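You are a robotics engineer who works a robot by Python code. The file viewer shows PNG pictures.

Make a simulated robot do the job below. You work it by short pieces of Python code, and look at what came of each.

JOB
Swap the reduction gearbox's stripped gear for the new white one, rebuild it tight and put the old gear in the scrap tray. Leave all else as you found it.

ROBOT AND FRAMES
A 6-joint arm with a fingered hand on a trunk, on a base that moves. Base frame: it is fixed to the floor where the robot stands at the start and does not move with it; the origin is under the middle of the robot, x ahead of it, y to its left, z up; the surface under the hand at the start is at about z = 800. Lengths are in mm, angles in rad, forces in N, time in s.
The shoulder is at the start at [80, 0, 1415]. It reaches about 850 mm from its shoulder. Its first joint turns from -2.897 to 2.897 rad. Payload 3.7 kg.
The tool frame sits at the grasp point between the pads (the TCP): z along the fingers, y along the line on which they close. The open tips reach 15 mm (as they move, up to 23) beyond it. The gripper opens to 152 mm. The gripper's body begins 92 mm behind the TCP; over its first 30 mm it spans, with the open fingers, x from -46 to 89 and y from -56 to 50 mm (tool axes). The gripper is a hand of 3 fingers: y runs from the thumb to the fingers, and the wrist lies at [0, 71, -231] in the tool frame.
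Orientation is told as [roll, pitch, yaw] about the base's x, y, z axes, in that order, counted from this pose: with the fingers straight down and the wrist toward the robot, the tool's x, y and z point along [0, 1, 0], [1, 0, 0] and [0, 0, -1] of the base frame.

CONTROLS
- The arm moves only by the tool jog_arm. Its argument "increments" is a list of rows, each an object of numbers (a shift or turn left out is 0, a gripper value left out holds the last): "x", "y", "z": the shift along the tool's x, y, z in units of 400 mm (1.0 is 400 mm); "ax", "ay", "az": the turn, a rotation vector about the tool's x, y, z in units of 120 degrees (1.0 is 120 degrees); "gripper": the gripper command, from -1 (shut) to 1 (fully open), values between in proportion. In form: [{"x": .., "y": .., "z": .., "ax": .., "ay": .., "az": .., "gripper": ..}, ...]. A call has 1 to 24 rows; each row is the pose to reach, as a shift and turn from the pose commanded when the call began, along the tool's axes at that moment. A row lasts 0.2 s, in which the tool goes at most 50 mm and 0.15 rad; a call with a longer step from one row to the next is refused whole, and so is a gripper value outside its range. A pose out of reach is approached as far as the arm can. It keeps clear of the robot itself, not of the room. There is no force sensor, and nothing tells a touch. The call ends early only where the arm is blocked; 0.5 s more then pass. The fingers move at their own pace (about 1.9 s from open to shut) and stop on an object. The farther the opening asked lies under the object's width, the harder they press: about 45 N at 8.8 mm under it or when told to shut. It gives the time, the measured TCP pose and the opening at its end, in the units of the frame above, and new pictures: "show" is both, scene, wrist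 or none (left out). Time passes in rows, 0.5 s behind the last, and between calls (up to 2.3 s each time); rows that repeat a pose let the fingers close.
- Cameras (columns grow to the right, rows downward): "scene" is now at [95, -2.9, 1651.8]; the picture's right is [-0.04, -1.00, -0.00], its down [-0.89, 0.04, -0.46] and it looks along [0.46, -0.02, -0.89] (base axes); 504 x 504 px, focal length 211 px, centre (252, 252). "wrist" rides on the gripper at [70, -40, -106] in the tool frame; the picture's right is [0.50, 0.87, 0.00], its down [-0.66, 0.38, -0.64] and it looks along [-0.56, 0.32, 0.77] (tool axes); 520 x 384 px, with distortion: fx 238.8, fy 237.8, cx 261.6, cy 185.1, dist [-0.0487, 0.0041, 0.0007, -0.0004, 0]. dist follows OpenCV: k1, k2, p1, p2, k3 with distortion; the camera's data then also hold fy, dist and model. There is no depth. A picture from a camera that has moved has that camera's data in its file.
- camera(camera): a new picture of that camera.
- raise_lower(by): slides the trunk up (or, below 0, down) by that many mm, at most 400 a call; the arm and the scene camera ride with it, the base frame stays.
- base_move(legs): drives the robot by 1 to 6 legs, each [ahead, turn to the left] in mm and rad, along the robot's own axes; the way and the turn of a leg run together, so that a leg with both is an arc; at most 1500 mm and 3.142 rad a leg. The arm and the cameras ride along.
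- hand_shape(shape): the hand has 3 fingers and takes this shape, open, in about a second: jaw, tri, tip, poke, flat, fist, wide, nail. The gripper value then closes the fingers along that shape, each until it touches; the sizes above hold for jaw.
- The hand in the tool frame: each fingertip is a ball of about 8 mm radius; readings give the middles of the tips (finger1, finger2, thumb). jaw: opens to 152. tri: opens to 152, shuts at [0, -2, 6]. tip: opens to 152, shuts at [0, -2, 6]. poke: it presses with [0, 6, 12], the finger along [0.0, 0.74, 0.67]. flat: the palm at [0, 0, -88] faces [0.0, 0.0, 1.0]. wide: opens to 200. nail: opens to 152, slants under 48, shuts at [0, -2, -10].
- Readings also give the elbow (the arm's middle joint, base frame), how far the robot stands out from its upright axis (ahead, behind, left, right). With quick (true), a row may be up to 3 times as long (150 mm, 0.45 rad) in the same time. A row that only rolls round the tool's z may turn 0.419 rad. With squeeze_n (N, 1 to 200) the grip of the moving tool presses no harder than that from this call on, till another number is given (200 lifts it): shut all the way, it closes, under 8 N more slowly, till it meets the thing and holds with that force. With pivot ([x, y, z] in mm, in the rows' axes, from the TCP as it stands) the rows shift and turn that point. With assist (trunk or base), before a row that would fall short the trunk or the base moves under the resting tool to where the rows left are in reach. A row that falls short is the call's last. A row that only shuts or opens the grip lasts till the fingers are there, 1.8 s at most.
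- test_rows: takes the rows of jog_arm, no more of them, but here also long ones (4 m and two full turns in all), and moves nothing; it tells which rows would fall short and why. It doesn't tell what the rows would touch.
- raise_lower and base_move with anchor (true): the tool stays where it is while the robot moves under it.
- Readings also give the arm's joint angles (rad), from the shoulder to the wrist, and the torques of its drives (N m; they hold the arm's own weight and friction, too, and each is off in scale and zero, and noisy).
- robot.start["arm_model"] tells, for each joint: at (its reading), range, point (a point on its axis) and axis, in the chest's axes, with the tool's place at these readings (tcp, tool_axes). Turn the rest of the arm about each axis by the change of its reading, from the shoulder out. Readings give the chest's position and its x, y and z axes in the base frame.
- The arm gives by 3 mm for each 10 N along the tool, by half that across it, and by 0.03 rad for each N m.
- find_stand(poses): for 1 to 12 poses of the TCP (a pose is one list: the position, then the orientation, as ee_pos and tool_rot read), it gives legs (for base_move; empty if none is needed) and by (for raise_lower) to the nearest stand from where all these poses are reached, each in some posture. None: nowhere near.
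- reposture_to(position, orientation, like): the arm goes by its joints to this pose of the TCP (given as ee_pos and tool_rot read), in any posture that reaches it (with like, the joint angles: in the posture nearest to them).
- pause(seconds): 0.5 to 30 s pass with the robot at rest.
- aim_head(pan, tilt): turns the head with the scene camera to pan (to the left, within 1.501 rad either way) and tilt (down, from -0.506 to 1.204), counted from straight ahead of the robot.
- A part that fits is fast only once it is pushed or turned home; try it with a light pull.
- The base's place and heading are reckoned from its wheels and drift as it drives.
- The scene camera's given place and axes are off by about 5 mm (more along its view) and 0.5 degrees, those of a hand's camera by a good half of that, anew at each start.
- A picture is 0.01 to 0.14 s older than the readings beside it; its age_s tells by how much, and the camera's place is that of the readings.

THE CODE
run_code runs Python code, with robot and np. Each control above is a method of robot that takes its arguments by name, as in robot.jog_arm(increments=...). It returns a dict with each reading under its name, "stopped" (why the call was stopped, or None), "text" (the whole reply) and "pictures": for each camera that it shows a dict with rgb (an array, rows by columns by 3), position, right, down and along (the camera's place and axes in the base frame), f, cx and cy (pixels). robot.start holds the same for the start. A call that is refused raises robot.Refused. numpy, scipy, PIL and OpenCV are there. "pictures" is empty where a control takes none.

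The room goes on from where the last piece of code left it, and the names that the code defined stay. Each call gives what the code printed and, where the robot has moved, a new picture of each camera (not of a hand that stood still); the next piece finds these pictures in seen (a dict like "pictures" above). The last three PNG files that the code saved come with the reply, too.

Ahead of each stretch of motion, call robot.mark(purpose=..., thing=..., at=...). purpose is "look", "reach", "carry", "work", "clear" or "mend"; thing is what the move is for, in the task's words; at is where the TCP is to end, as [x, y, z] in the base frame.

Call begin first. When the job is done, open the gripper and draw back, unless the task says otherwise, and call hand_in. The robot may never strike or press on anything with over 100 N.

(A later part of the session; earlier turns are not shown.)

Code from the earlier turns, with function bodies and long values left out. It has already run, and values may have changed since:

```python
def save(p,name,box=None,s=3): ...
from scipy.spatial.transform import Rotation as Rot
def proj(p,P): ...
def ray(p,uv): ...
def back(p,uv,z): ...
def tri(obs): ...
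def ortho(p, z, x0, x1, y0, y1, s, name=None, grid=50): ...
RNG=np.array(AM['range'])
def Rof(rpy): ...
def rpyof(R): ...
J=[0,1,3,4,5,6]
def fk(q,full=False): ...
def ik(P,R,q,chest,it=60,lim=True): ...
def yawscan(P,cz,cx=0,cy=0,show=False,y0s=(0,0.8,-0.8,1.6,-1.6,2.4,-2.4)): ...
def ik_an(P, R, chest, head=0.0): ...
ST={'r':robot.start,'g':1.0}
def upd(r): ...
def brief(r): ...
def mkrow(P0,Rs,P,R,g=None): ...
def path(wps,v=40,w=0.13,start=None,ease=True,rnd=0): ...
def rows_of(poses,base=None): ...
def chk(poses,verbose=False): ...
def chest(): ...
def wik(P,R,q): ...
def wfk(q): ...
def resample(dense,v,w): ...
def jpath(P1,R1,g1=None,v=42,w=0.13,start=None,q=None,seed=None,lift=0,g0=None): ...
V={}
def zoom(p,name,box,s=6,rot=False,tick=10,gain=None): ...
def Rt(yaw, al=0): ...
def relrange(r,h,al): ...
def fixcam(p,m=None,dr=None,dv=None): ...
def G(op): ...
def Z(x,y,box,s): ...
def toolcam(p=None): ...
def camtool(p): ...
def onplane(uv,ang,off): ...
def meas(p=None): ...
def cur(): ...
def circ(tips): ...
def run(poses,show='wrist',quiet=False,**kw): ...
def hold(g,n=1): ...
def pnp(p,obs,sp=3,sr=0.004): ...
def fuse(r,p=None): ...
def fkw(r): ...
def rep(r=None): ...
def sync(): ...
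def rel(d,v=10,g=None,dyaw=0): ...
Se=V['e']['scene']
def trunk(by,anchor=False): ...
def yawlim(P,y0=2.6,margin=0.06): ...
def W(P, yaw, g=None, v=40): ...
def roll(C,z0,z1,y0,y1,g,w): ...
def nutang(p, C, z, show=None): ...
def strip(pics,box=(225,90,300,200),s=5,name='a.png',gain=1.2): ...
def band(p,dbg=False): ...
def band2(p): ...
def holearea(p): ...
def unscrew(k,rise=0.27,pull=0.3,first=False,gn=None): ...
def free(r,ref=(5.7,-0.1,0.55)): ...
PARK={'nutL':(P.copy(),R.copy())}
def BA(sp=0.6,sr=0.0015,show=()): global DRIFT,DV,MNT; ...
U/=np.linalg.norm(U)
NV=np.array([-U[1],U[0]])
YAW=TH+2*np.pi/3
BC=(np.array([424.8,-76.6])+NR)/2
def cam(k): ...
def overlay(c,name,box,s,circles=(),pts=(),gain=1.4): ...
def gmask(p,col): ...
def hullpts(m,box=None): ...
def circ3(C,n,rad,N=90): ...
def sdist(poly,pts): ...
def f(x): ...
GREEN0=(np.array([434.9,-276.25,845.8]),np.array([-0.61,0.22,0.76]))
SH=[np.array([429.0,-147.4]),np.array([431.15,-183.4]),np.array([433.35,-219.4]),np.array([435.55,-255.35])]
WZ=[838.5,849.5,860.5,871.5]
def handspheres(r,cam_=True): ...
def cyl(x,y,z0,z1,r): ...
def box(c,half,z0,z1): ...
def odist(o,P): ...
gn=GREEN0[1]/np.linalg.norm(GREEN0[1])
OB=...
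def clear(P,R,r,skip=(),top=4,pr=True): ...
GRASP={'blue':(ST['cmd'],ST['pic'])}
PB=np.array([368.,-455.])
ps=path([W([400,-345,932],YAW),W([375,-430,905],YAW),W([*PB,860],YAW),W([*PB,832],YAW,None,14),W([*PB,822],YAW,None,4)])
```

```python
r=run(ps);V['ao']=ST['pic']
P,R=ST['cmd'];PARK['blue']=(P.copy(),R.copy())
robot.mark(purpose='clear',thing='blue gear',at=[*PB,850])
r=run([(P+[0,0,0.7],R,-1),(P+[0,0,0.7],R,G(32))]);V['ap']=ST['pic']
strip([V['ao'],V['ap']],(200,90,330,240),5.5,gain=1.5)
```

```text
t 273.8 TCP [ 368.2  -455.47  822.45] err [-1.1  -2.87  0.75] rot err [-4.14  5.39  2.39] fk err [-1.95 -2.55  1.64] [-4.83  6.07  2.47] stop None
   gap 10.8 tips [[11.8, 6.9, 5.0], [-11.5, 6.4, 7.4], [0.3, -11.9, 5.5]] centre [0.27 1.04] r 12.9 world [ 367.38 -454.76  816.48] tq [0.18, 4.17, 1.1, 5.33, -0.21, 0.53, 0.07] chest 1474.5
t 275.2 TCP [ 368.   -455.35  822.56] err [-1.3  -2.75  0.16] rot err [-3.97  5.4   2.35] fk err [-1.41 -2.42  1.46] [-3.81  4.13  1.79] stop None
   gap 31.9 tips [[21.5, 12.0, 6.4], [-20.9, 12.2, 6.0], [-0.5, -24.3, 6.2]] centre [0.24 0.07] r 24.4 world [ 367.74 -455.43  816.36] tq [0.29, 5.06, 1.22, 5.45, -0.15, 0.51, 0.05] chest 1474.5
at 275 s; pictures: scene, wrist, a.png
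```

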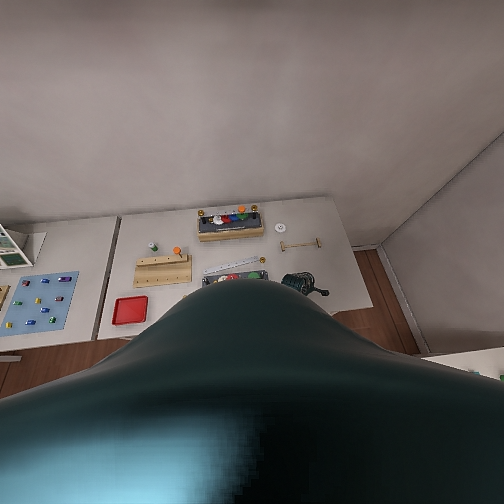

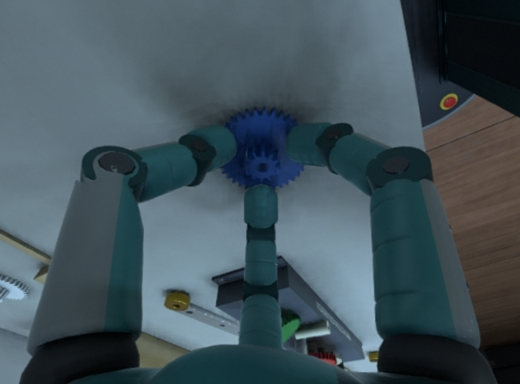

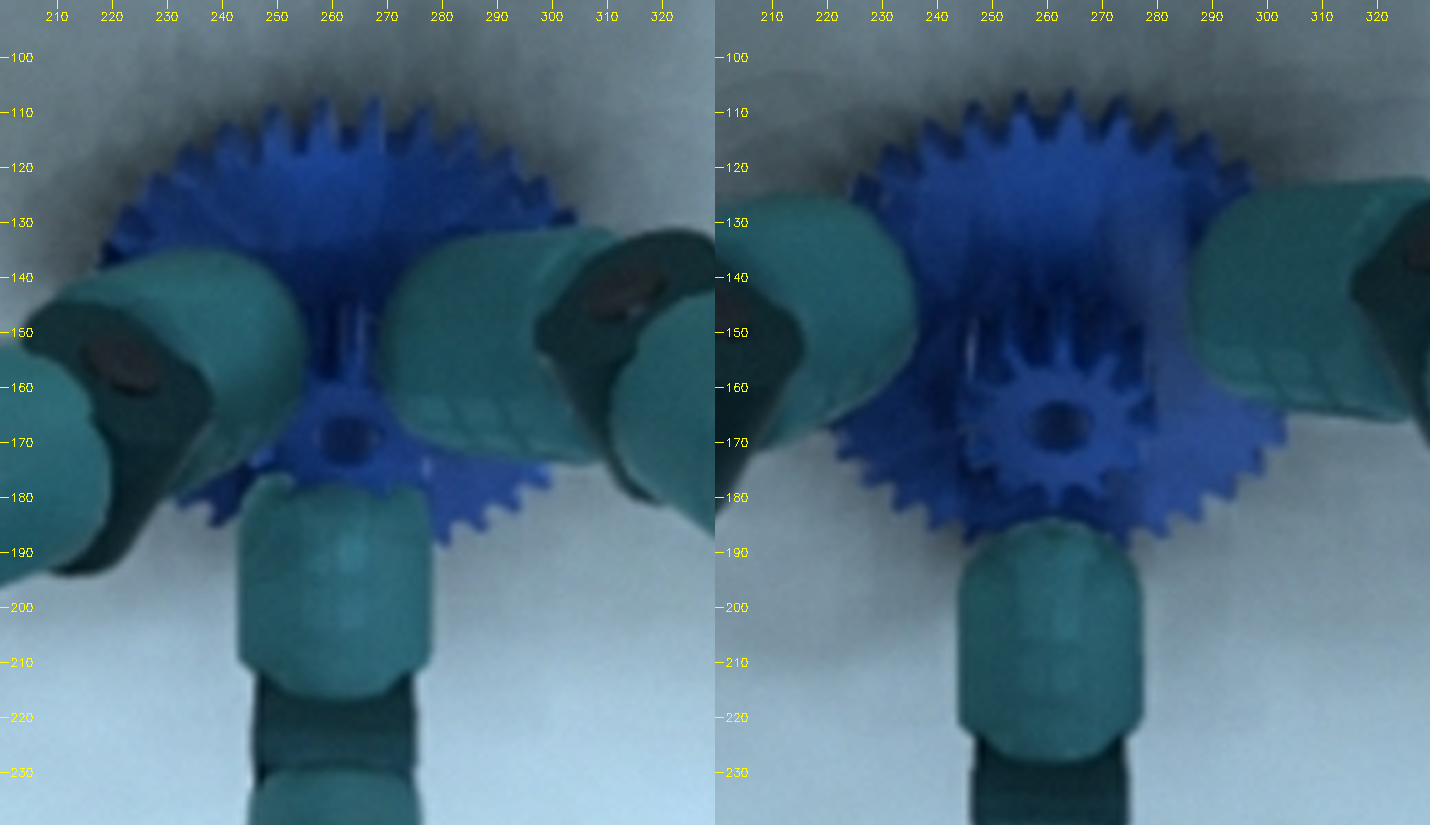

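```python
for k in('w3','p3'):OB.pop(k)
OB['blue']=cyl(367.5,-455,800,820,28.3)
for z in (865,880,895):clear([*SH[1],z],Rof([0,0,YAW]),24,top=6)
robot.mark(purpose='reach',thing='red gear',at=[*SH[1],865])
ps=path([W([*PB,860],YAW,None,20),W([375,-425,912],YAW),W([400,-330,930],YAW),W([428,-200,926],YAW),W([*SH[1],914],YAW,None,12)]);print(chk(ps))
r=run(ps);V['aq']=ST['pic']
overlay(fixcam(ST['pic']),'a.png',(170,20,350,240),5,[(*SH[1],849.5,28.3),(*SH[1],863,10.5)],[[*SH[i],894] for i in range(3)]);
```

```text
[(0.0, 'w2', 'f10.0.0'), (1.8, 'p1', 'f20.0.0'), (4.0, 'p2', 'f10.0.0'), (4.9, 'sl3', 'th0.0.0'), (5.1, 'sh1', 'f20.0.6'), (5.1, 'sh3', 'th0.0.6')]
[(5.1, 'sh1', 'f20.0.6'), (5.1, 'sh3', 'th0.0.6'), (7.9, 'p2', 'f10.0.0'), (12.0, 'sh2', 'f10.0.0'), (14.2, 'p1', 'f20.0.0'), (14.3, 'sl3', 'th0.0.0')]
[(6.0, 'sh1', 'f20.0.4'), (6.1, 'sh3', 'th0.0.4'), (12.0, 'sh2', 'f10.0.0'), (19.8, 'p2', 'f10.0.0'), (27.6, 'sl3', 'th0.0.0'), (28.6, 'p1', 'f20.0.0')]
([], np.float64(0.13), array([-0.43,  0.04,  0.  ,  1.7 , -0.68, -1.59, -1.8 ]))
t 278.2 TCP [ 431.44 -183.54  913.95] err [-1.01 -2.54  0.25] rot err [-4.6   4.47  1.66] fk err [-1.71 -2.97  0.31] [-5.51  6.94  1.57] stop None
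   gap 32.4 tips [[21.5, 12.0, 6.4], [-20.9, 12.2, 6.0], [-0.5, -24.3, 6.2]] centre [0.24 0.07] r 24.4 world [ 431.19 -183.63  907.75] tq [0.62, 5.61, 1.26, 5.24, -0.39, 0.22, 0.03] chest 1474.5
at 278 s; pictures: scene, wrist, a.png
```

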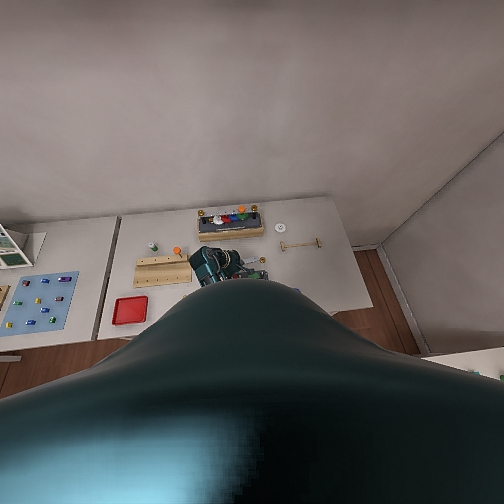

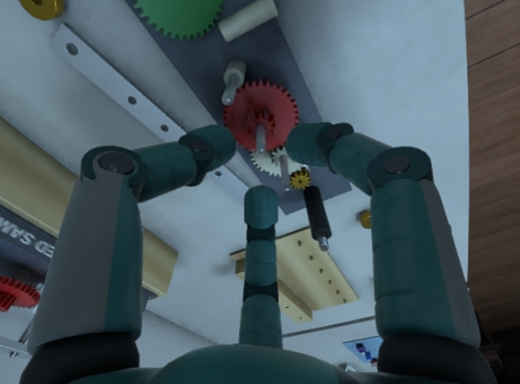

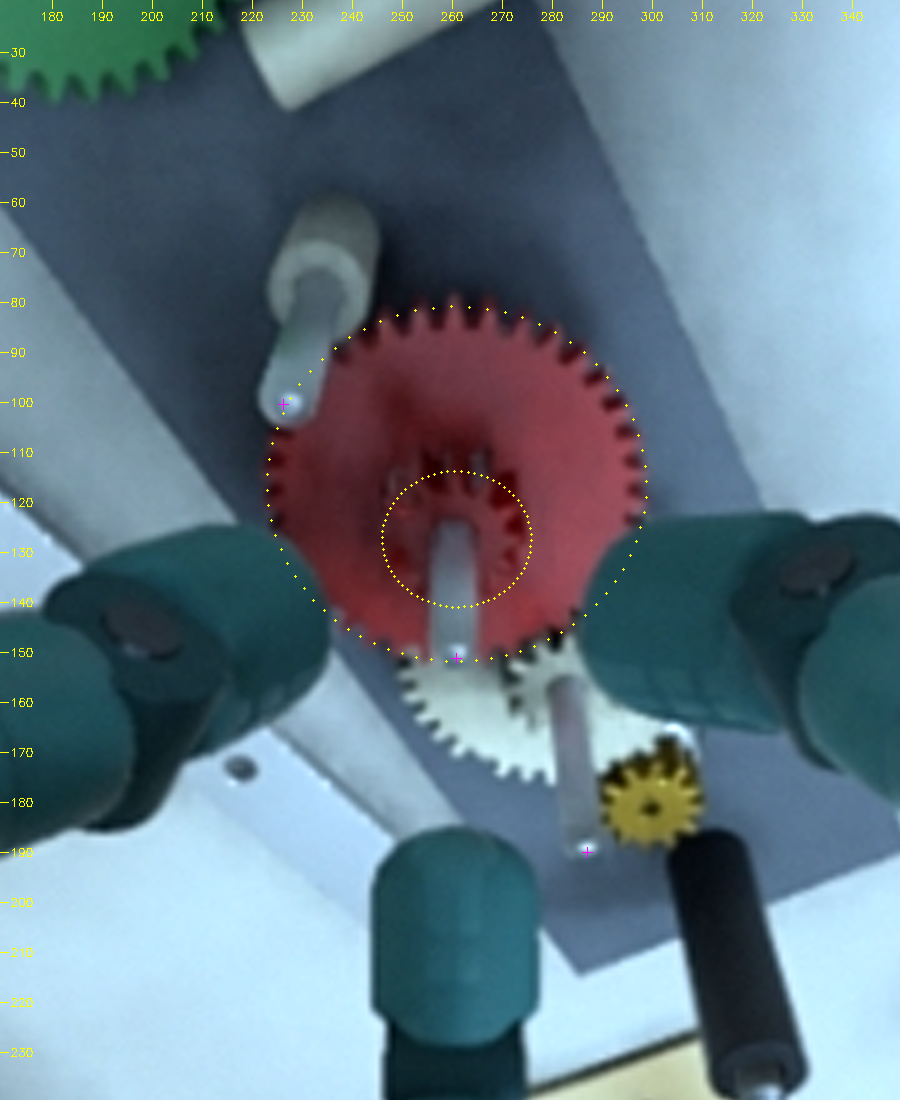

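```python
ps=path([W([*SH[1],875],YAW,G(29),10),W([*SH[1],865],YAW,G(29),4)])
r=run(ps);V['ar']=ST['pic']
r=run(hold(-1),squeeze_n=15);V['as']=ST['pic'];GRASP['red']=(ST['cmd'],ST['pic'])
robot.mark(purpose='carry',thing='red gear',at=list(ST['cmd'][0]+[0,0,10]))
r=run(rel([0,0,10],3.4));V['at']=ST['pic']
strip([V['ar'],V['as'],V['at']],(200,90,330,240),4,gain=1.5)
```

```text
t 279.8 TCP [ 431.79 -182.74  865.95] err [-0.66 -1.74  1.25] rot err [-3.52  5.09  0.44] fk err [-0.95 -1.82  1.58] [-3.88  4.51  2.5 ] stop None
   gap 29.3 tips [[19.4, 12.1, 5.8], [-19.9, 11.0, 6.1], [0.0, -22.9, 5.9]] centre [ 0.08 -0.07] r 22.8 world [ 431.75 -182.83  860.02] tq [-0.27, 4.9, 1.05, 4.16, -0.27, 0.17, 0.07] chest 1474.5
t 280.5 TCP [ 431.63 -182.96  866.06] err [-0.82 -1.96  1.36] rot err [-2.92  3.01  1.53] fk err [-1.38 -2.52  1.62] [-5.7   3.69  2.52] stop None
   gap 14.9 tips [[14.1, 8.5, 6.3], [-14.1, 7.4, 6.3], [0.2, -14.8, 6.1]] centre [0.27 0.95] r 15.8 world [ 430.87 -182.31  859.83] tq [-0.05, 4.86, 1.05, 4.09, -0.03, 0.04, 0.03] chest 1474.5
t 281.6 TCP [ 430.86 -182.98  874.66] err [-1.59 -1.98 -0.04] rot err [-2.83  6.02  1.78] fk err [-1.5  -1.9   0.61] [-3.36  4.91  2.34] stop None
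   gap 12.6 tips [[13.6, 7.5, 6.1], [-11.2, 7.0, 5.3], [-0.2, -13.7, 6.0]] centre [1.34 0.39] r 14.2 world [ 429.51 -183.39  868.87] tq [0.19, 5.85, 1.44, 5.3, -0.46, -0.01, 0.02] chest 1474.4
at 282 s; pictures: scene, wrist, a.png
```

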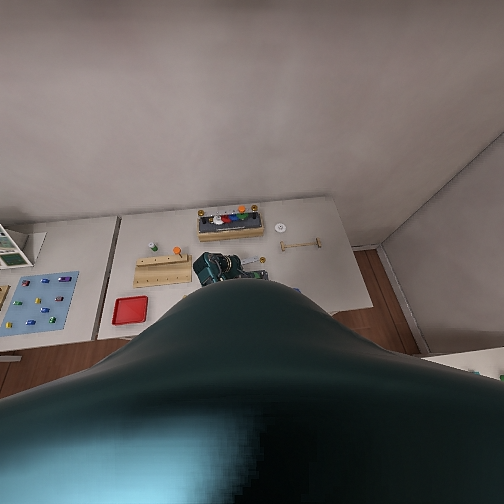

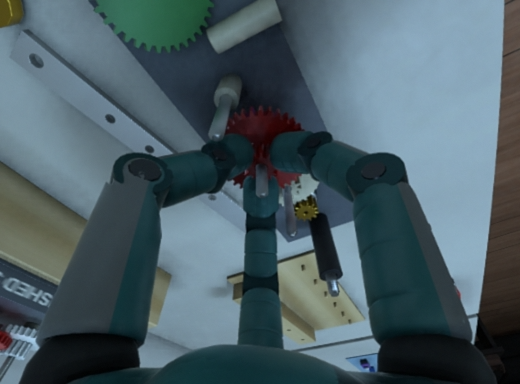

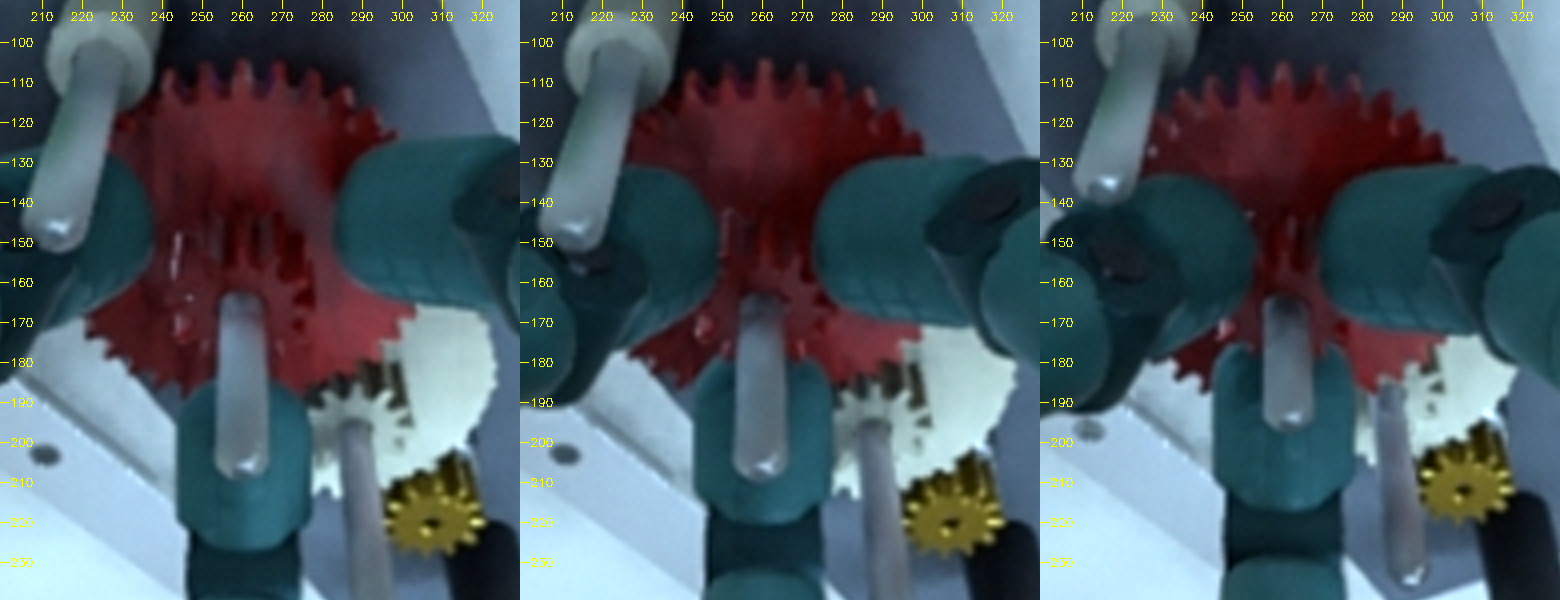

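```python
PD=np.array([445.,-462.])
robot.mark(purpose='carry',thing='red gear, to the table',at=[*PD,822])
r=run(rel([0,0,58],7.5));V['au']=ST['pic']
zoom(ST['pic'],'a.png',(190,50,350,220),6,gain=1.5)
ps=path([W([425,-345,932],YAW),W([441,-440,905],YAW),W([*PD,860],YAW),W([*PD,832],YAW,None,14),W([*PD,822.5],YAW,None,4)]);print(chk(ps))
```

```text
t 283.8 TCP [ 431.85 -183.7   933.65] err [-0.6  -2.7   0.95] rot err [-2.38  4.65  2.17] fk err [-1.98 -3.01  0.26] [-4.55  5.45  2.14] stop None
   gap 12.7 tips [[12.1, 6.9, 5.3], [-10.6, 6.4, 5.3], [0.6, -13.8, 5.9]] centre [ 0.91 -0.43] r 13.4 world [ 431.32 -184.54  928.15] tq [0.32, 6.07, 0.92, 4.79, -0.47, 0.12, 0.09] chest 1474.4
([], np.float64(0.12), array([ 0.46,  0.15,  0.  ,  1.21, -0.46, -0.78, -2.39]))
at 284 s; pictures: scene, wrist, a.png
```

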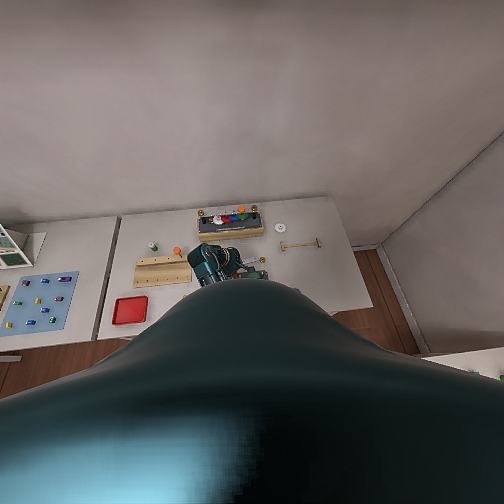

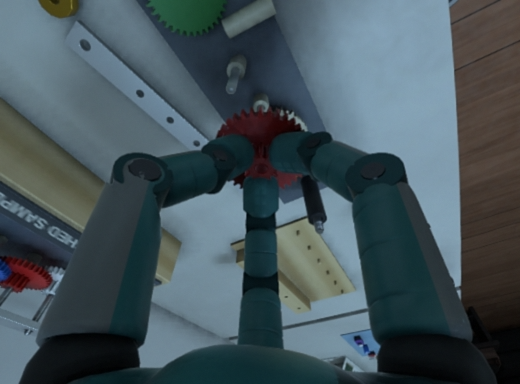

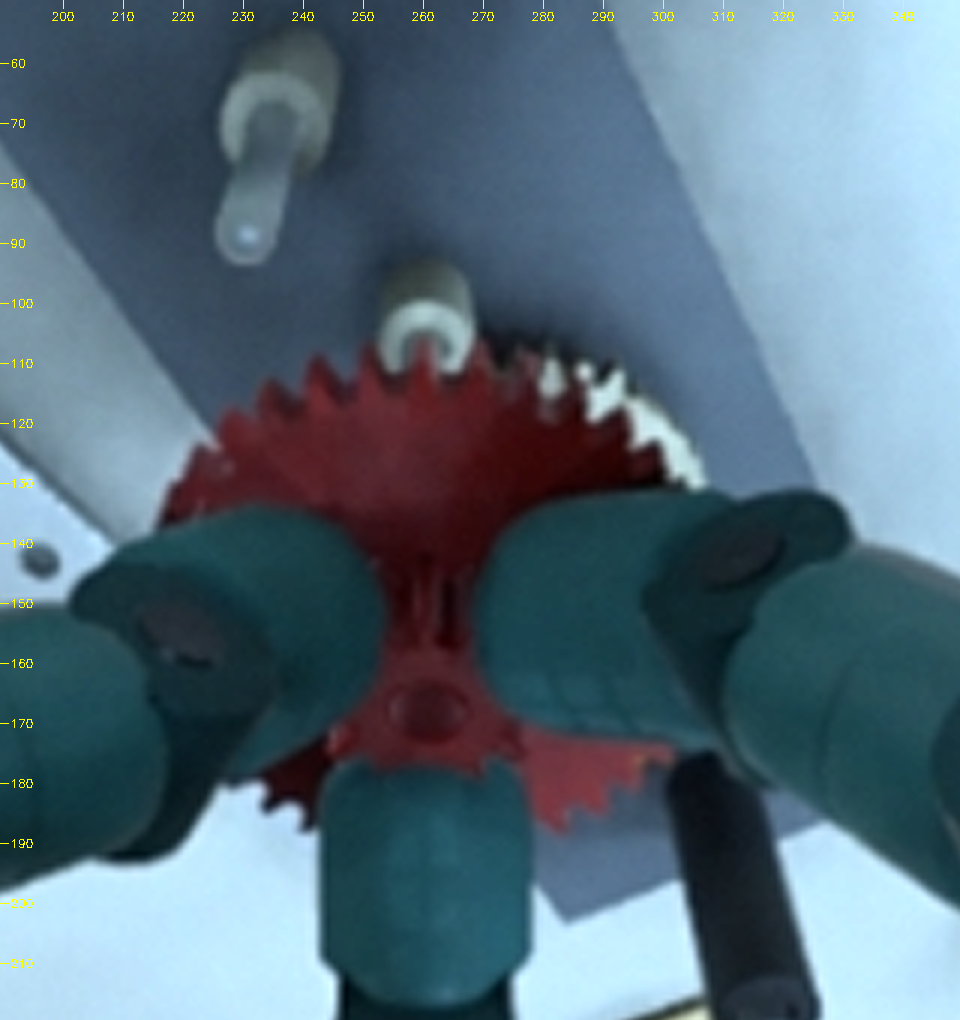

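```python
r=run(ps);V['av']=ST['pic']
P,R=ST['cmd'];PARK['red']=(P.copy(),R.copy())
robot.mark(purpose='clear',thing='red gear',at=[*PD,850])
r=run([(P+[0,0,0.7],R,-1),(P+[0,0,0.7],R,G(30))]);V['aw']=ST['pic']
for k in('w2','p2'):OB.pop(k)
OB['red']=cyl(*PD,800,820,28.3)
robot.mark(purpose='reach',thing='stripped gear',at=[*SH[0],855])
ps=path([W([*PD,860],YAW,None,20),W([442,-430,912],YAW),W([432,-330,930],YAW),W([429,-165,926],YAW),W([*SH[0],914],YAW,G(28),12)]);print(chk(ps))
r=run(ps);V['ax']=ST['pic']
overlay(fixcam(ST['pic']),'a.png',(170,20,350,240),5,[(*SH[0],839.5,28.3),(*SH[0],853,10.5),(426.8,-111.5,846,10.5)],[[*SH[i],894] for i in range(3)])
strip([V['av'],V['aw']],(200,90,330,240),4,'b.png',gain=1.5)
```

```text
t 287.3 TCP [ 444.23 -461.33  823.31] err [-2.07 -1.73  1.11] rot err [-3.16  5.29  3.47] fk err [-1.93 -1.88  1.37] [-4.79  5.38  3.59] stop None
   gap 12.6 tips [[12.1, 6.9, 5.3], [-12.3, 6.9, 5.2], [0.6, -13.8, 5.9]] centre [-0.1   0.13] r 14.0 world [ 444.23 -461.16  817.85] tq [0.02, 7.5, 1.53, 5.74, -0.29, 0.42, 0.06] chest 1474.5
t 288.6 TCP [ 444.11 -462.18  823.9 ] err [-2.19 -2.58  1.  ] rot err [-1.9   5.63  2.6 ] fk err [-2.1  -3.17  1.67] [-4.23  4.39  1.74] stop None
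   gap 30.1 tips [[20.1, 11.0, 6.0], [-19.9, 11.3, 6.5], [0.4, -23.1, 5.9]] centre [ 0.02 -0.14] r 23.0 world [ 444.16 -462.29  817.76] tq [0.14, 8.26, 1.33, 5.26, -0.2, 0.43, 0.05] chest 1474.5
([], np.float64(0.14), array([-0.53,  0.08,  0.  ,  1.65, -0.7 , -1.65, -1.72]))
t 291.9 TCP [ 429.97 -147.25  913.45] err [-0.33 -2.25 -0.25] rot err [-3.62  5.25  2.19] fk err [-0.89 -1.9   0.09] [-3.72  4.5   1.84] stop None
   gap 28.3 tips [[18.9, 11.2, 5.4], [-19.1, 11.7, 5.7], [-0.6, -22.3, 6.0]] centre [-0.25 -0.08] r 22.2 world [ 430.21 -147.17  907.75] tq [0.87, 6.74, 1.01, 5.63, -0.4, 0.17, -0.02] chest 1474.5
at 292 s; pictures: scene, wrist, a.png, b.png
```

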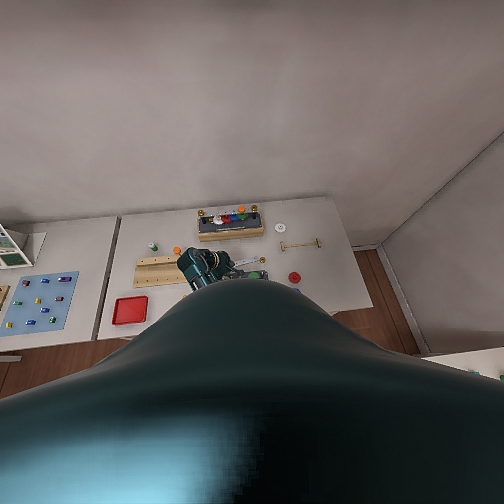

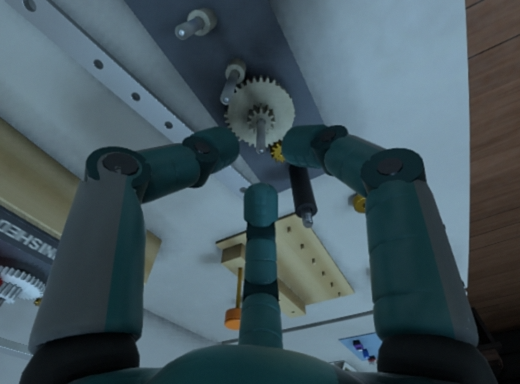

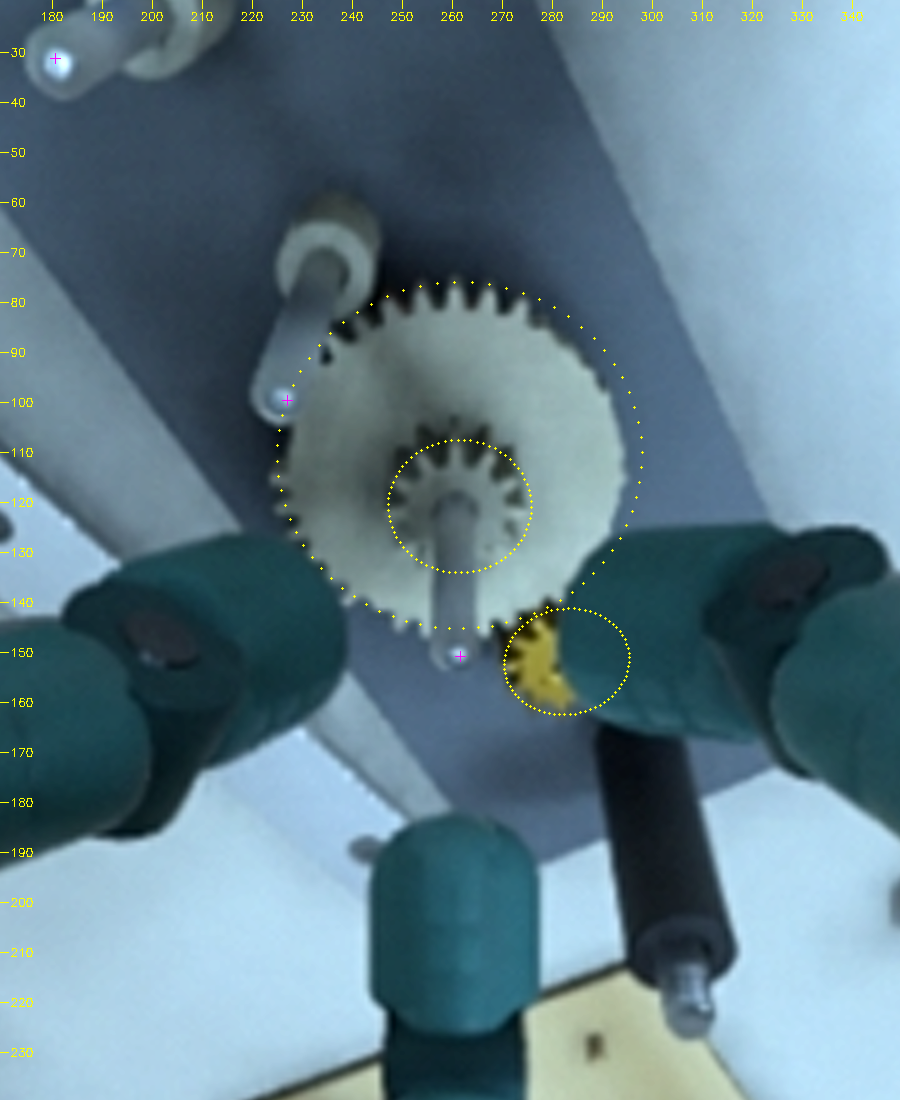

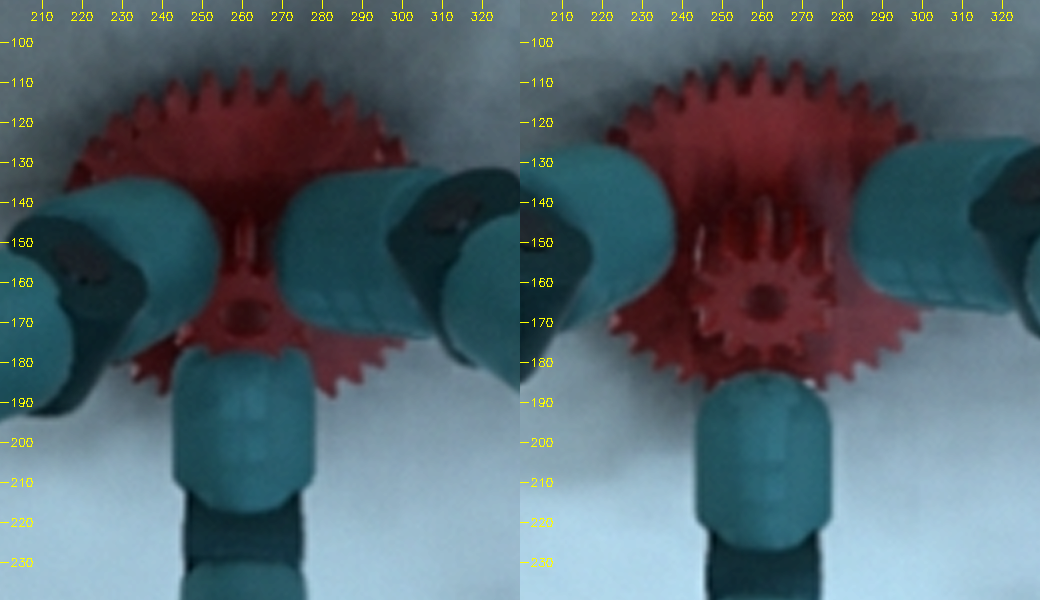

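```python
BIAS=np.array([-1.0,-2.1,0.7]);RB=Rot.from_rotvec([-0.0035,0.005,0.0]).as_matrix()
ps=path([W([*SH[0],866],YAW,G(25),10),W([*SH[0],855.3],YAW,G(25),4)])
r=run(ps);V['ay']=ST['pic']
r=run(hold(-1,3),squeeze_n=15);V['az']=ST['pic'];GRASP['old']=(ST['cmd'],ST['pic'])
robot.mark(purpose='carry',thing='stripped gear',at=list(ST['cmd'][0]+[0,0,12]))
r=run(rel([0,0,12],4));V['ba']=ST['pic']
strip([V['ay'],V['az'],V['ba']],(200,90,330,240),4,gain=1.3)
```

```text
t 293.9 TCP [ 429.45 -147.86  856.68] err [-0.55 -2.56  2.08] rot err [-5.53  5.98 -2.08] fk err [-0.07 -2.52  3.13] [-4.63  5.81 -2.49] stop None
   gap 25.1 tips [[18.1, 9.8, 6.1], [-17.5, 11.2, 6.0], [0.8, -21.2, 6.8]] centre [-0.13 -0.36] r 20.9 world [ 429.75 -148.1   850.38] tq [0.38, 5.49, 1.1, 3.37, -0.02, 0.15, 0.16] chest 1475.3
t 295.0 TCP [ 429.36 -147.26  857.15] err [-0.64 -1.96  2.55] rot err [-4.37  1.52 -2.35] fk err [-0.46 -2.51  3.33] [-5.65  3.73 -1.91] stop None
   gap 12.9 tips [[12.9, 7.3, 5.4], [-11.9, 6.9, 4.4], [-0.5, -13.9, 6.1]] centre [0.61 0.23] r 14.2 world [ 428.74 -147.4   851.85] tq [0.58, 5.35, 1.22, 3.49, 0.13, 0.13, 0.07] chest 1475.5
t 295.9 TCP [ 429.63 -148.21  865.13] err [-0.37 -2.91 -1.47] rot err [-3.92  6.36 -3.36] fk err [-1.87 -2.71  0.05] [-4.85  6.94 -3.01] stop None
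   gap 13.2 tips [[12.2, 6.4, 5.1], [-11.9, 6.9, 4.4], [0.6, -12.6, 5.8]] centre [0.03 0.79] r 13.4 world [ 429.16 -147.56  860.03] tq [0.64, 7.29, 0.87, 5.56, -0.46, -0.1, -0.02] chest 1475.5
at 296 s; pictures: scene, wrist, a.png
```

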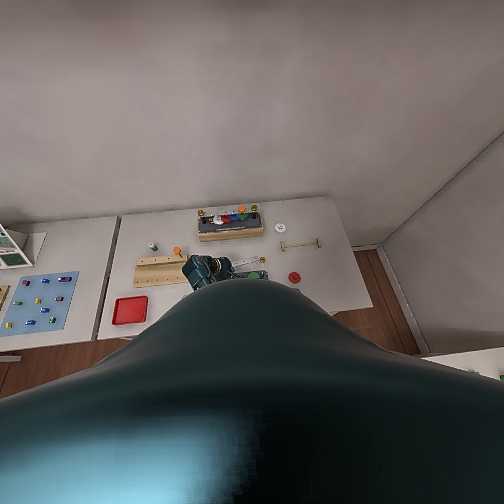

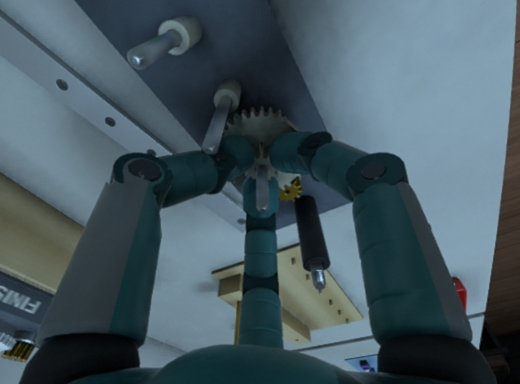

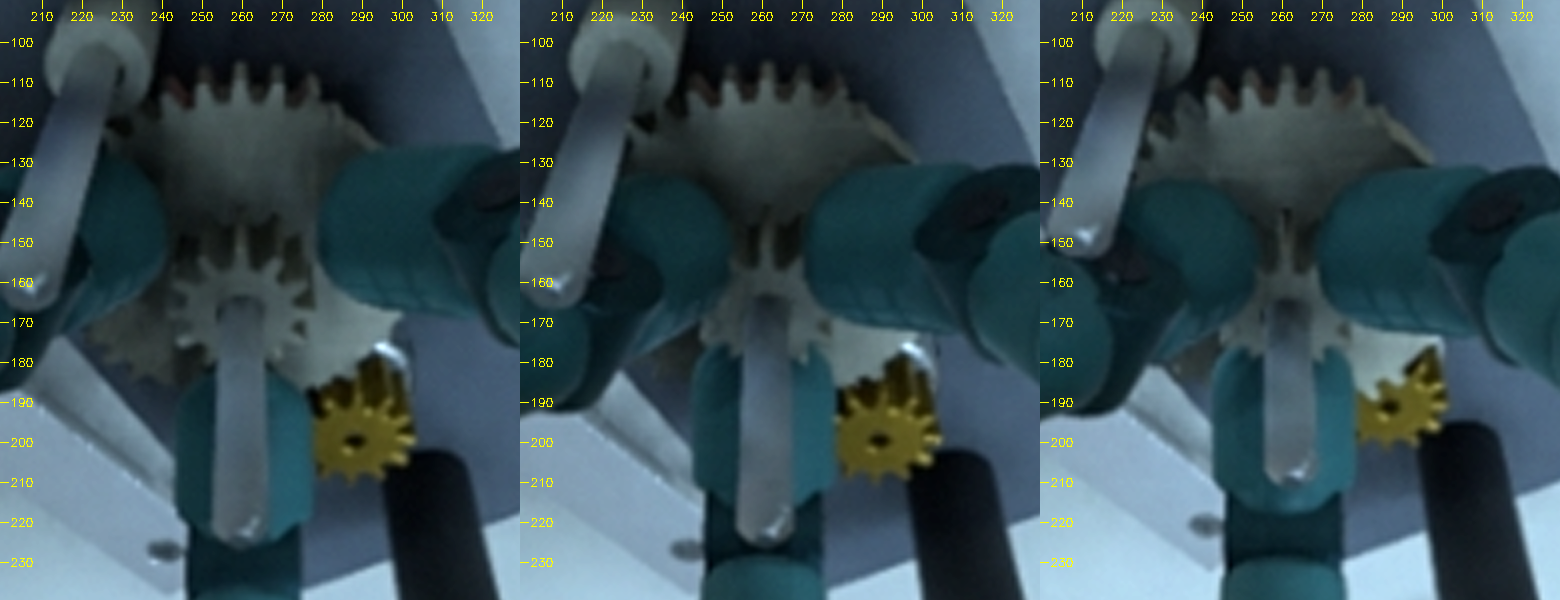

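```python
r=run(rel([0,0,68],7.6));V['bb']=ST['pic']
zoom(ST['pic'],'a.png',(190,50,350,220),6,gain=1.5)
for uv in [(114.5,298),(147,294.5),(144,321),(111,324.5)]: print(back(Se,uv,820))
c=fixcam(V['o'])
for uv in [(319,238),(284,283),(327,299)]:print(back(c,uv,820))
TR=np.array([333.,240.])
def chkz(poses,cz,q=None):
    q=np.array(ST['r']['joint angles']) if q is None else q;ch=np.array([27.6,-251.6,cz]);Rc=Rot.from_euler('z',-0.0046).as_matrix();bad=[];mn=9
    for i,(P,R,g) in enumerate(poses):
        q,e=ik(Rc.T@(P-ch),Rc.T@R,q,np.zeros(3),it=120);m=np.minimum(q-RNG[:,0],RNG[:,1]-q)[J].min();mn=min(mn,m)
        if e>2e-3:bad.append(i)
    return bad,round(float(mn),2),q
ps=path([W([395,-60,945],2.6),W([350,120,945],3.3),W([*TR,940],3.7)]);print(chkz(ps,1475))
for cz in(1400,1375,1350,1330):print(cz,chkz([(np.array([*TR,826.]),Rof([0,0,3.7]),0)],cz,chkz(ps,1475)[2]))
```

```text
t 298.2 TCP [ 428.59 -147.53  934.41] err [-1.41 -2.23 -0.19] rot err [-3.59  5.86 -3.3 ] fk err [-1.41 -2.25  0.64] [-3.33  5.66 -2.67] stop None
   gap 13.2 tips [[12.2, 6.4, 5.1], [-11.9, 6.9, 4.4], [0.6, -12.6, 5.8]] centre [0.03 0.79] r 13.4 world [ 428.13 -146.88  929.31] tq [0.6, 7.85, 1.37, 5.01, -0.47, 0.06, 0.07] chest 1475.5
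[386.01 318.09 820.  ]
[395.05 182.96 820.  ]
[285.38 175.18 820.  ]
[277.72 304.95 820.  ]
[409.86 175.68 820.  ]
[389.49 302.27 820.  ]
[286.45 319.36 820.  ]
([], 0.31, array([-1.23,  0.61,  0.  ,  0.91, -0.49, -1.  , -2.32]))
1400 ([], 0.63, array([-1.23,  0.66,  0.  ,  0.67, -0.56, -0.83, -2.2 ]))
1375 ([], 0.71, array([-1.23,  0.62,  0.  ,  0.85, -0.51, -0.95, -2.29]))
1350 ([], 0.65, array([-1.23,  0.6 ,  0.  ,  0.99, -0.47, -1.05, -2.35]))
1330 ([], 0.61, array([-1.23,  0.59,  0.  ,  1.07, -0.45, -1.12, -2.39]))
at 298 s; pictures: scene, wrist, a.png
```

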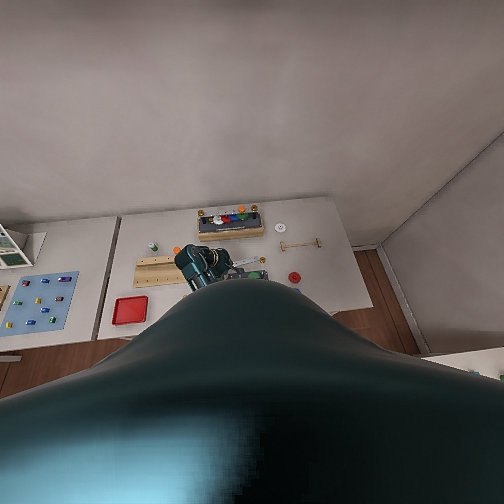

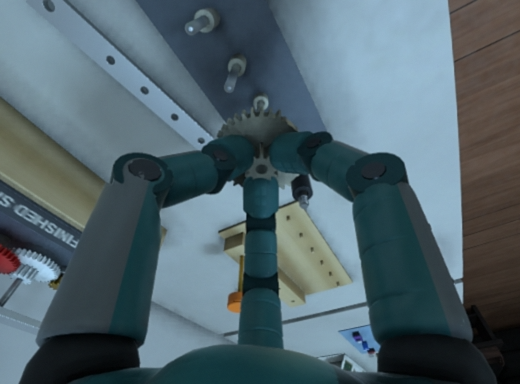

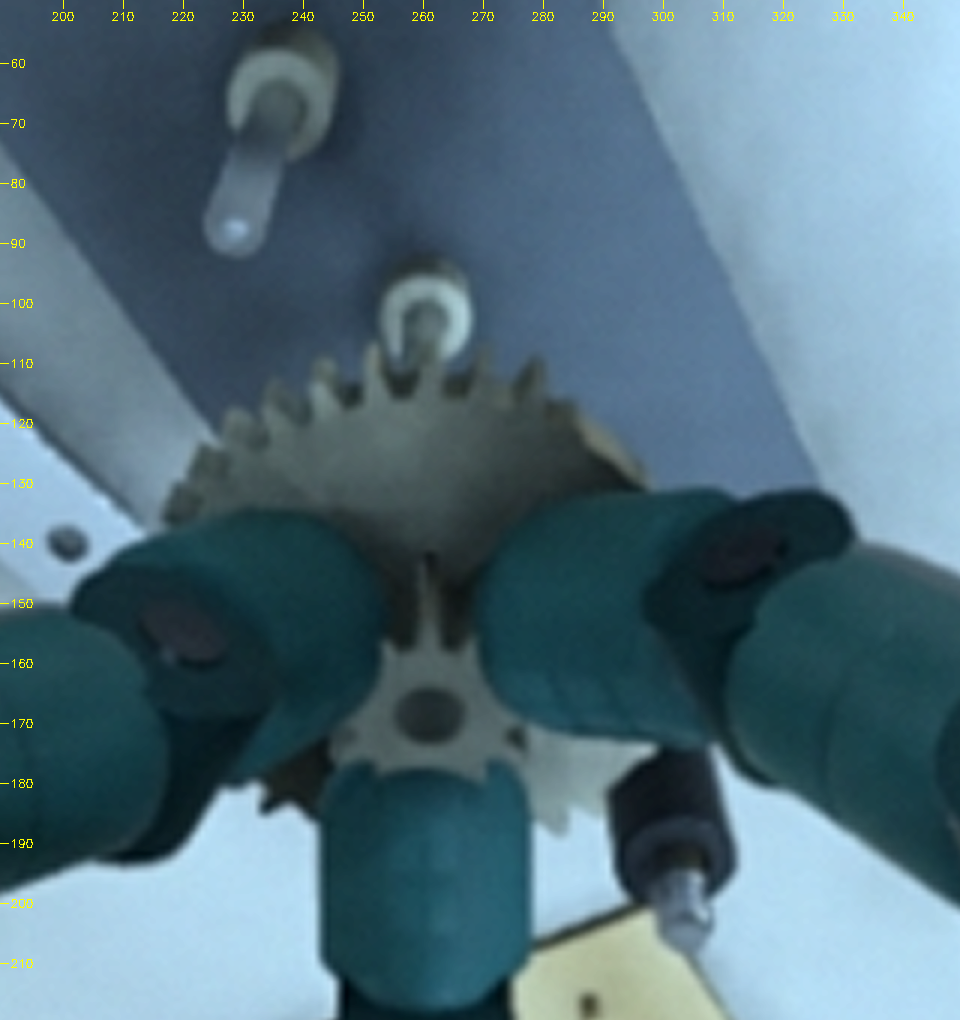

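```python
for k in('w1','p1'):OB.pop(k)
TR=np.array([336.,242.])
robot.mark(purpose='carry',thing='stripped gear, to the scrap tray',at=[*TR,826])
ps=path([W([395,-60,942],2.6),W([350,120,942],3.3),W([*TR,940],3.7)])
r=run(ps);trunk(-90);V['bc']=ST['pic']
ortho(fixcam(V['bc']),803,220,460,120,380,3.5,'a.png',25);
```

```text
t 301.6 TCP [335.39 243.96 938.45] err [-1.61 -0.14 -0.85] rot err [-6.34  8.02 -1.37] fk err [-1.43 -1.    0.15] [-5.5   6.45 -0.25] stop None
   gap 13.2 tips [[12.2, 6.4, 5.1], [-10.7, 7.5, 5.6], [0.6, -12.6, 5.8]] centre [0.44 0.54] r 13.1 world [335.15 243.28 932.95] tq [0.39, 14.12, 1.18, 5.48, -0.38, 0.46, 0.12] chest 1475.6
t 303.2 TCP [335.92 242.96 848.5 ] err [-1.08 -1.14  1.  ] rot err [-3.62  7.64 -3.17] fk err [-1.24 -2.17  0.66] [-4.14  6.33 -3.35] stop None
   gap 13.3 tips [[12.2, 6.4, 5.1], [-10.7, 7.5, 5.6], [0.6, -12.6, 5.8]] centre [0.44 0.54] r 13.1 world [335.69 242.3  843.  ] tq [0.49, 14.53, 1.01, 5.55, -0.4, 0.49, 0.12] chest 1383.8
at 303 s; pictures: scene, wrist, a.png
```

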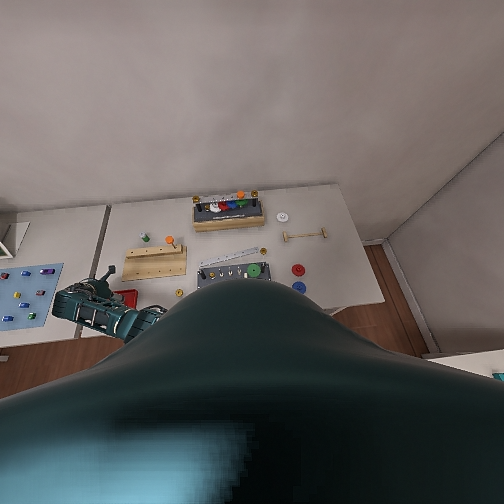

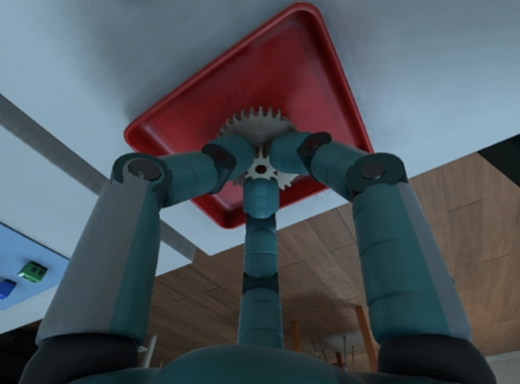

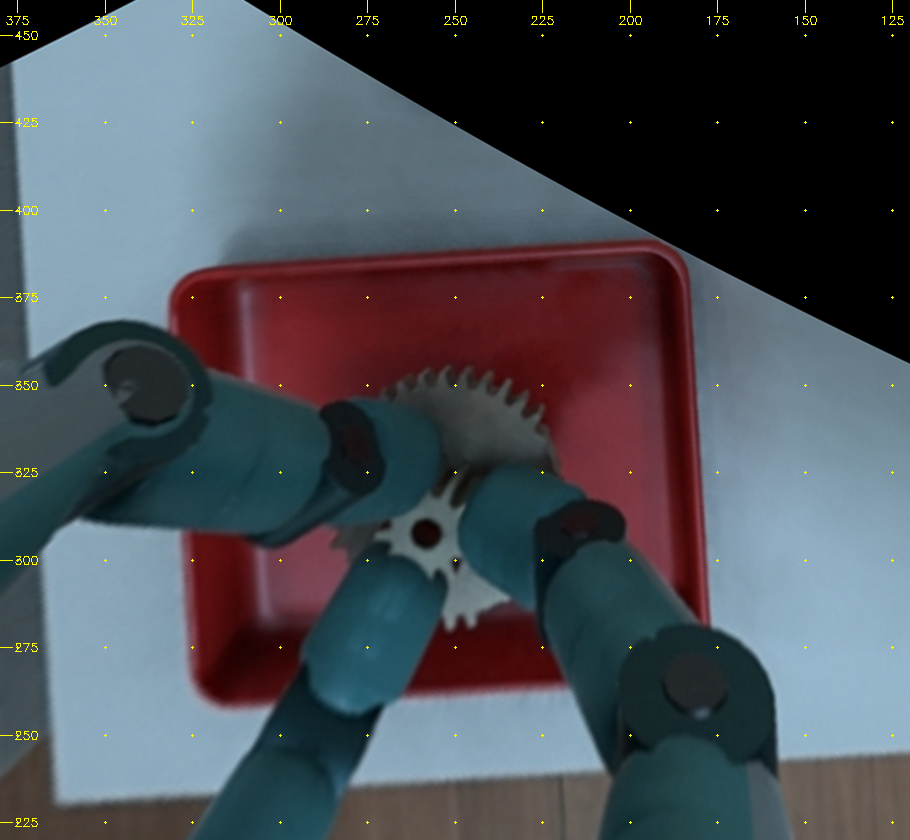

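```python
BIAS=np.array([-1.2,-1.6,0.5])
r=run(path([W([*TR,833],3.7,None,9),W([*TR,825.5],3.7,None,3)]));V['bd']=ST['pic']
robot.mark(purpose='clear',thing='stripped gear',at=[*TR,870])
r=run(hold(G(30)));V['be']=ST['pic']
WG=np.array([719.5,-430.5])
ps=path([W([*TR,860],3.7,None,18),W([352,205,915],3.6),W([440,20,965],3.15),W([560,-320,990],2.62),W([*WG,985],2.55)]);print(chk(ps))
strip([V['bd'],V['be']],(180,70,350,240),4,gain=1.3)
```

```text
t 304.7 TCP [337.01 242.92 826.28] err [-0.19 -0.68  1.28] rot err [-5.38  6.97 -2.36] fk err [-1.63 -1.9   0.83] [-4.96  7.15 -3.61] stop None
   gap 13.3 tips [[12.2, 6.4, 5.1], [-10.7, 7.5, 5.6], [0.6, -12.6, 5.8]] centre [0.44 0.54] r 13.1 world [336.78 242.25 820.79] tq [0.16, 14.06, 1.06, 5.4, -0.23, 0.32, 0.06] chest 1383.8
t 305.9 TCP [336.9  242.76 826.38] err [-0.3  -0.84  1.38] rot err [-5.46  7.03 -2.36] fk err [-1.43 -1.77  1.14] [-5.12  6.12 -2.07] stop None
   gap 30.4 tips [[20.3, 11.6, 5.1], [-19.0, 10.6, 5.8], [-0.3, -23.2, 5.3]] centre [ 0.94 -0.44] r 22.8 world [337.76 242.18 820.98] tq [0.61, 14.01, 1.16, 5.26, -0.28, 0.42, 0.07] chest 1383.8
([], np.float64(0.38), array([ 0.24,  0.99,  0.  ,  0.67, -0.26, -1.01, -2.73]))
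at 306 s; pictures: scene, wrist, a.png
```

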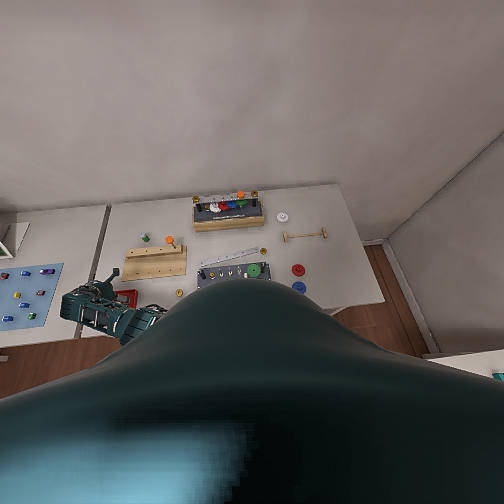

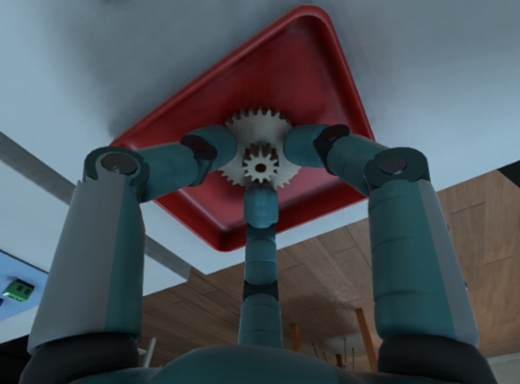

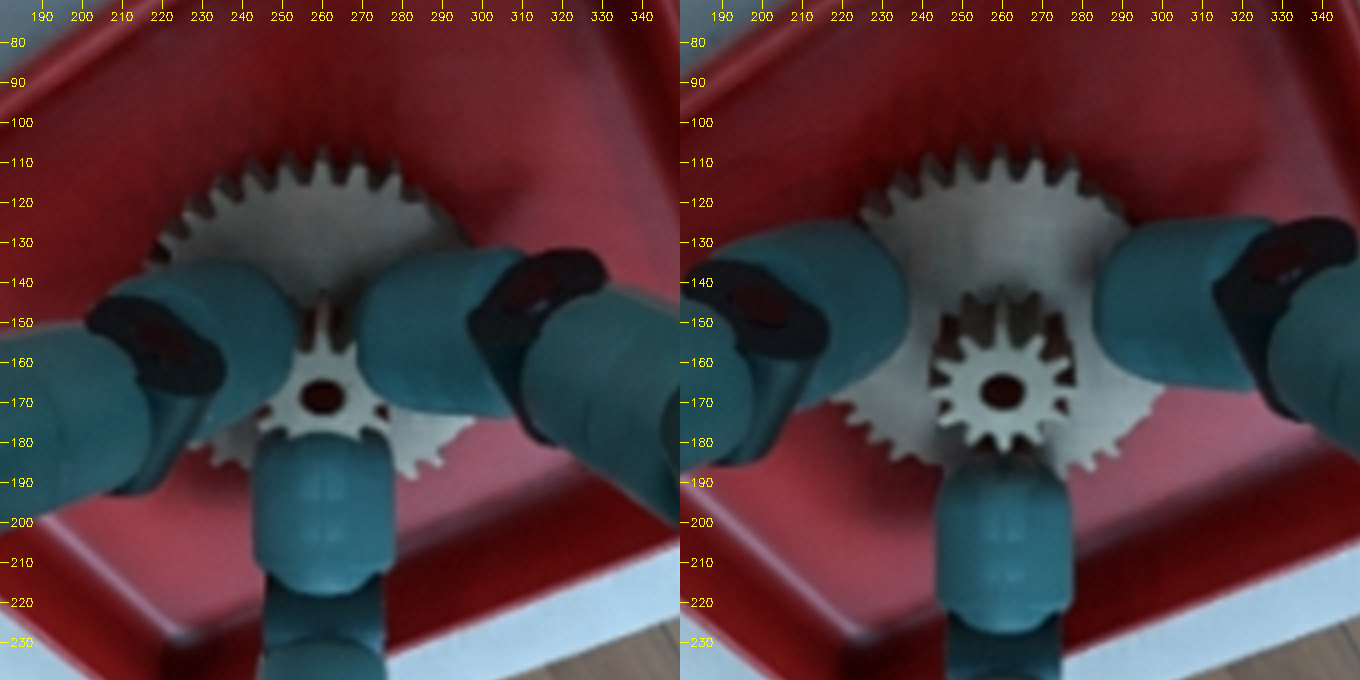

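```python
robot.mark(purpose='reach',thing='new white gear',at=[*WG,823])
ps=path([W([*TR,860],3.7,None,18),W([352,205,915],3.6),W([440,20,965],3.15),W([530,-255,985],2.7)]);print(chk(ps))
r=run(ps);V['bf']=ST['pic']
ps=path([W([580,-335,990],2.6),W([*WG,985],2.55,G(32))],v=40);print(chk(ps),robot.test_rows(increments=rows_of(ps))['text'])
r=run(ps);V['bg']=ST['pic']
zoom(V['bf'],'a.png',(120,0,520,260),3.6,gain=1.3)
zoom(V['bg'],'b.png',(200,20,330,140),7,gain=1.3);
```

```text
([], np.float64(0.21), array([-0.08,  0.31,  0.  ,  1.98, -0.32, -1.65, -2.75]))
t 310.2 TCP [ 529.88 -253.77  985.63] err [-1.32 -0.37  1.13] rot err [ 1.67  6.64 -3.02] fk err [-0.95 -0.67  1.22] [ 2.16  7.34 -3.17] stop None
   gap 30.4 tips [[19.7, 12.1, 6.6], [-19.3, 10.7, 5.6], [-0.3, -23.2, 5.3]] centre [ 0.62 -0.41] r 22.8 world [ 529.97 -254.48  979.8 ] tq [0.25, 9.28, 1.0, 4.69, -0.26, 0.51, 0.07] chest 1383.8
([], np.float64(0.35), array([ 0.24,  0.99,  0.  ,  0.67, -0.26, -1.  , -2.73])) every row is in reach
fingertips at the last pose, as now bent (base frame): [[697.0, -441.0, 980.0], [721.0, -409.0, 981.0], [738.0, -444.0, 981.0]]
t 312.3 TCP [ 719.25 -430.12  985.77] err [-1.45 -1.22  1.27] rot err [0.67 6.23 1.5 ] fk err [-1.95 -1.06  1.38] [-0.26  6.68  2.96] stop None
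   gap 32.4 tips [[20.6, 11.8, 5.6], [-21.0, 11.6, 6.0], [-0.5, -23.9, 5.9]] centre [-0.14 -0.03] r 23.9 world [ 719.34 -429.99  979.94] tq [-0.03, 16.68, 0.82, 5.81, -0.22, 0.46, 0.09] chest 1383.8
at 312 s; pictures: scene, wrist, a.png, b.png
```

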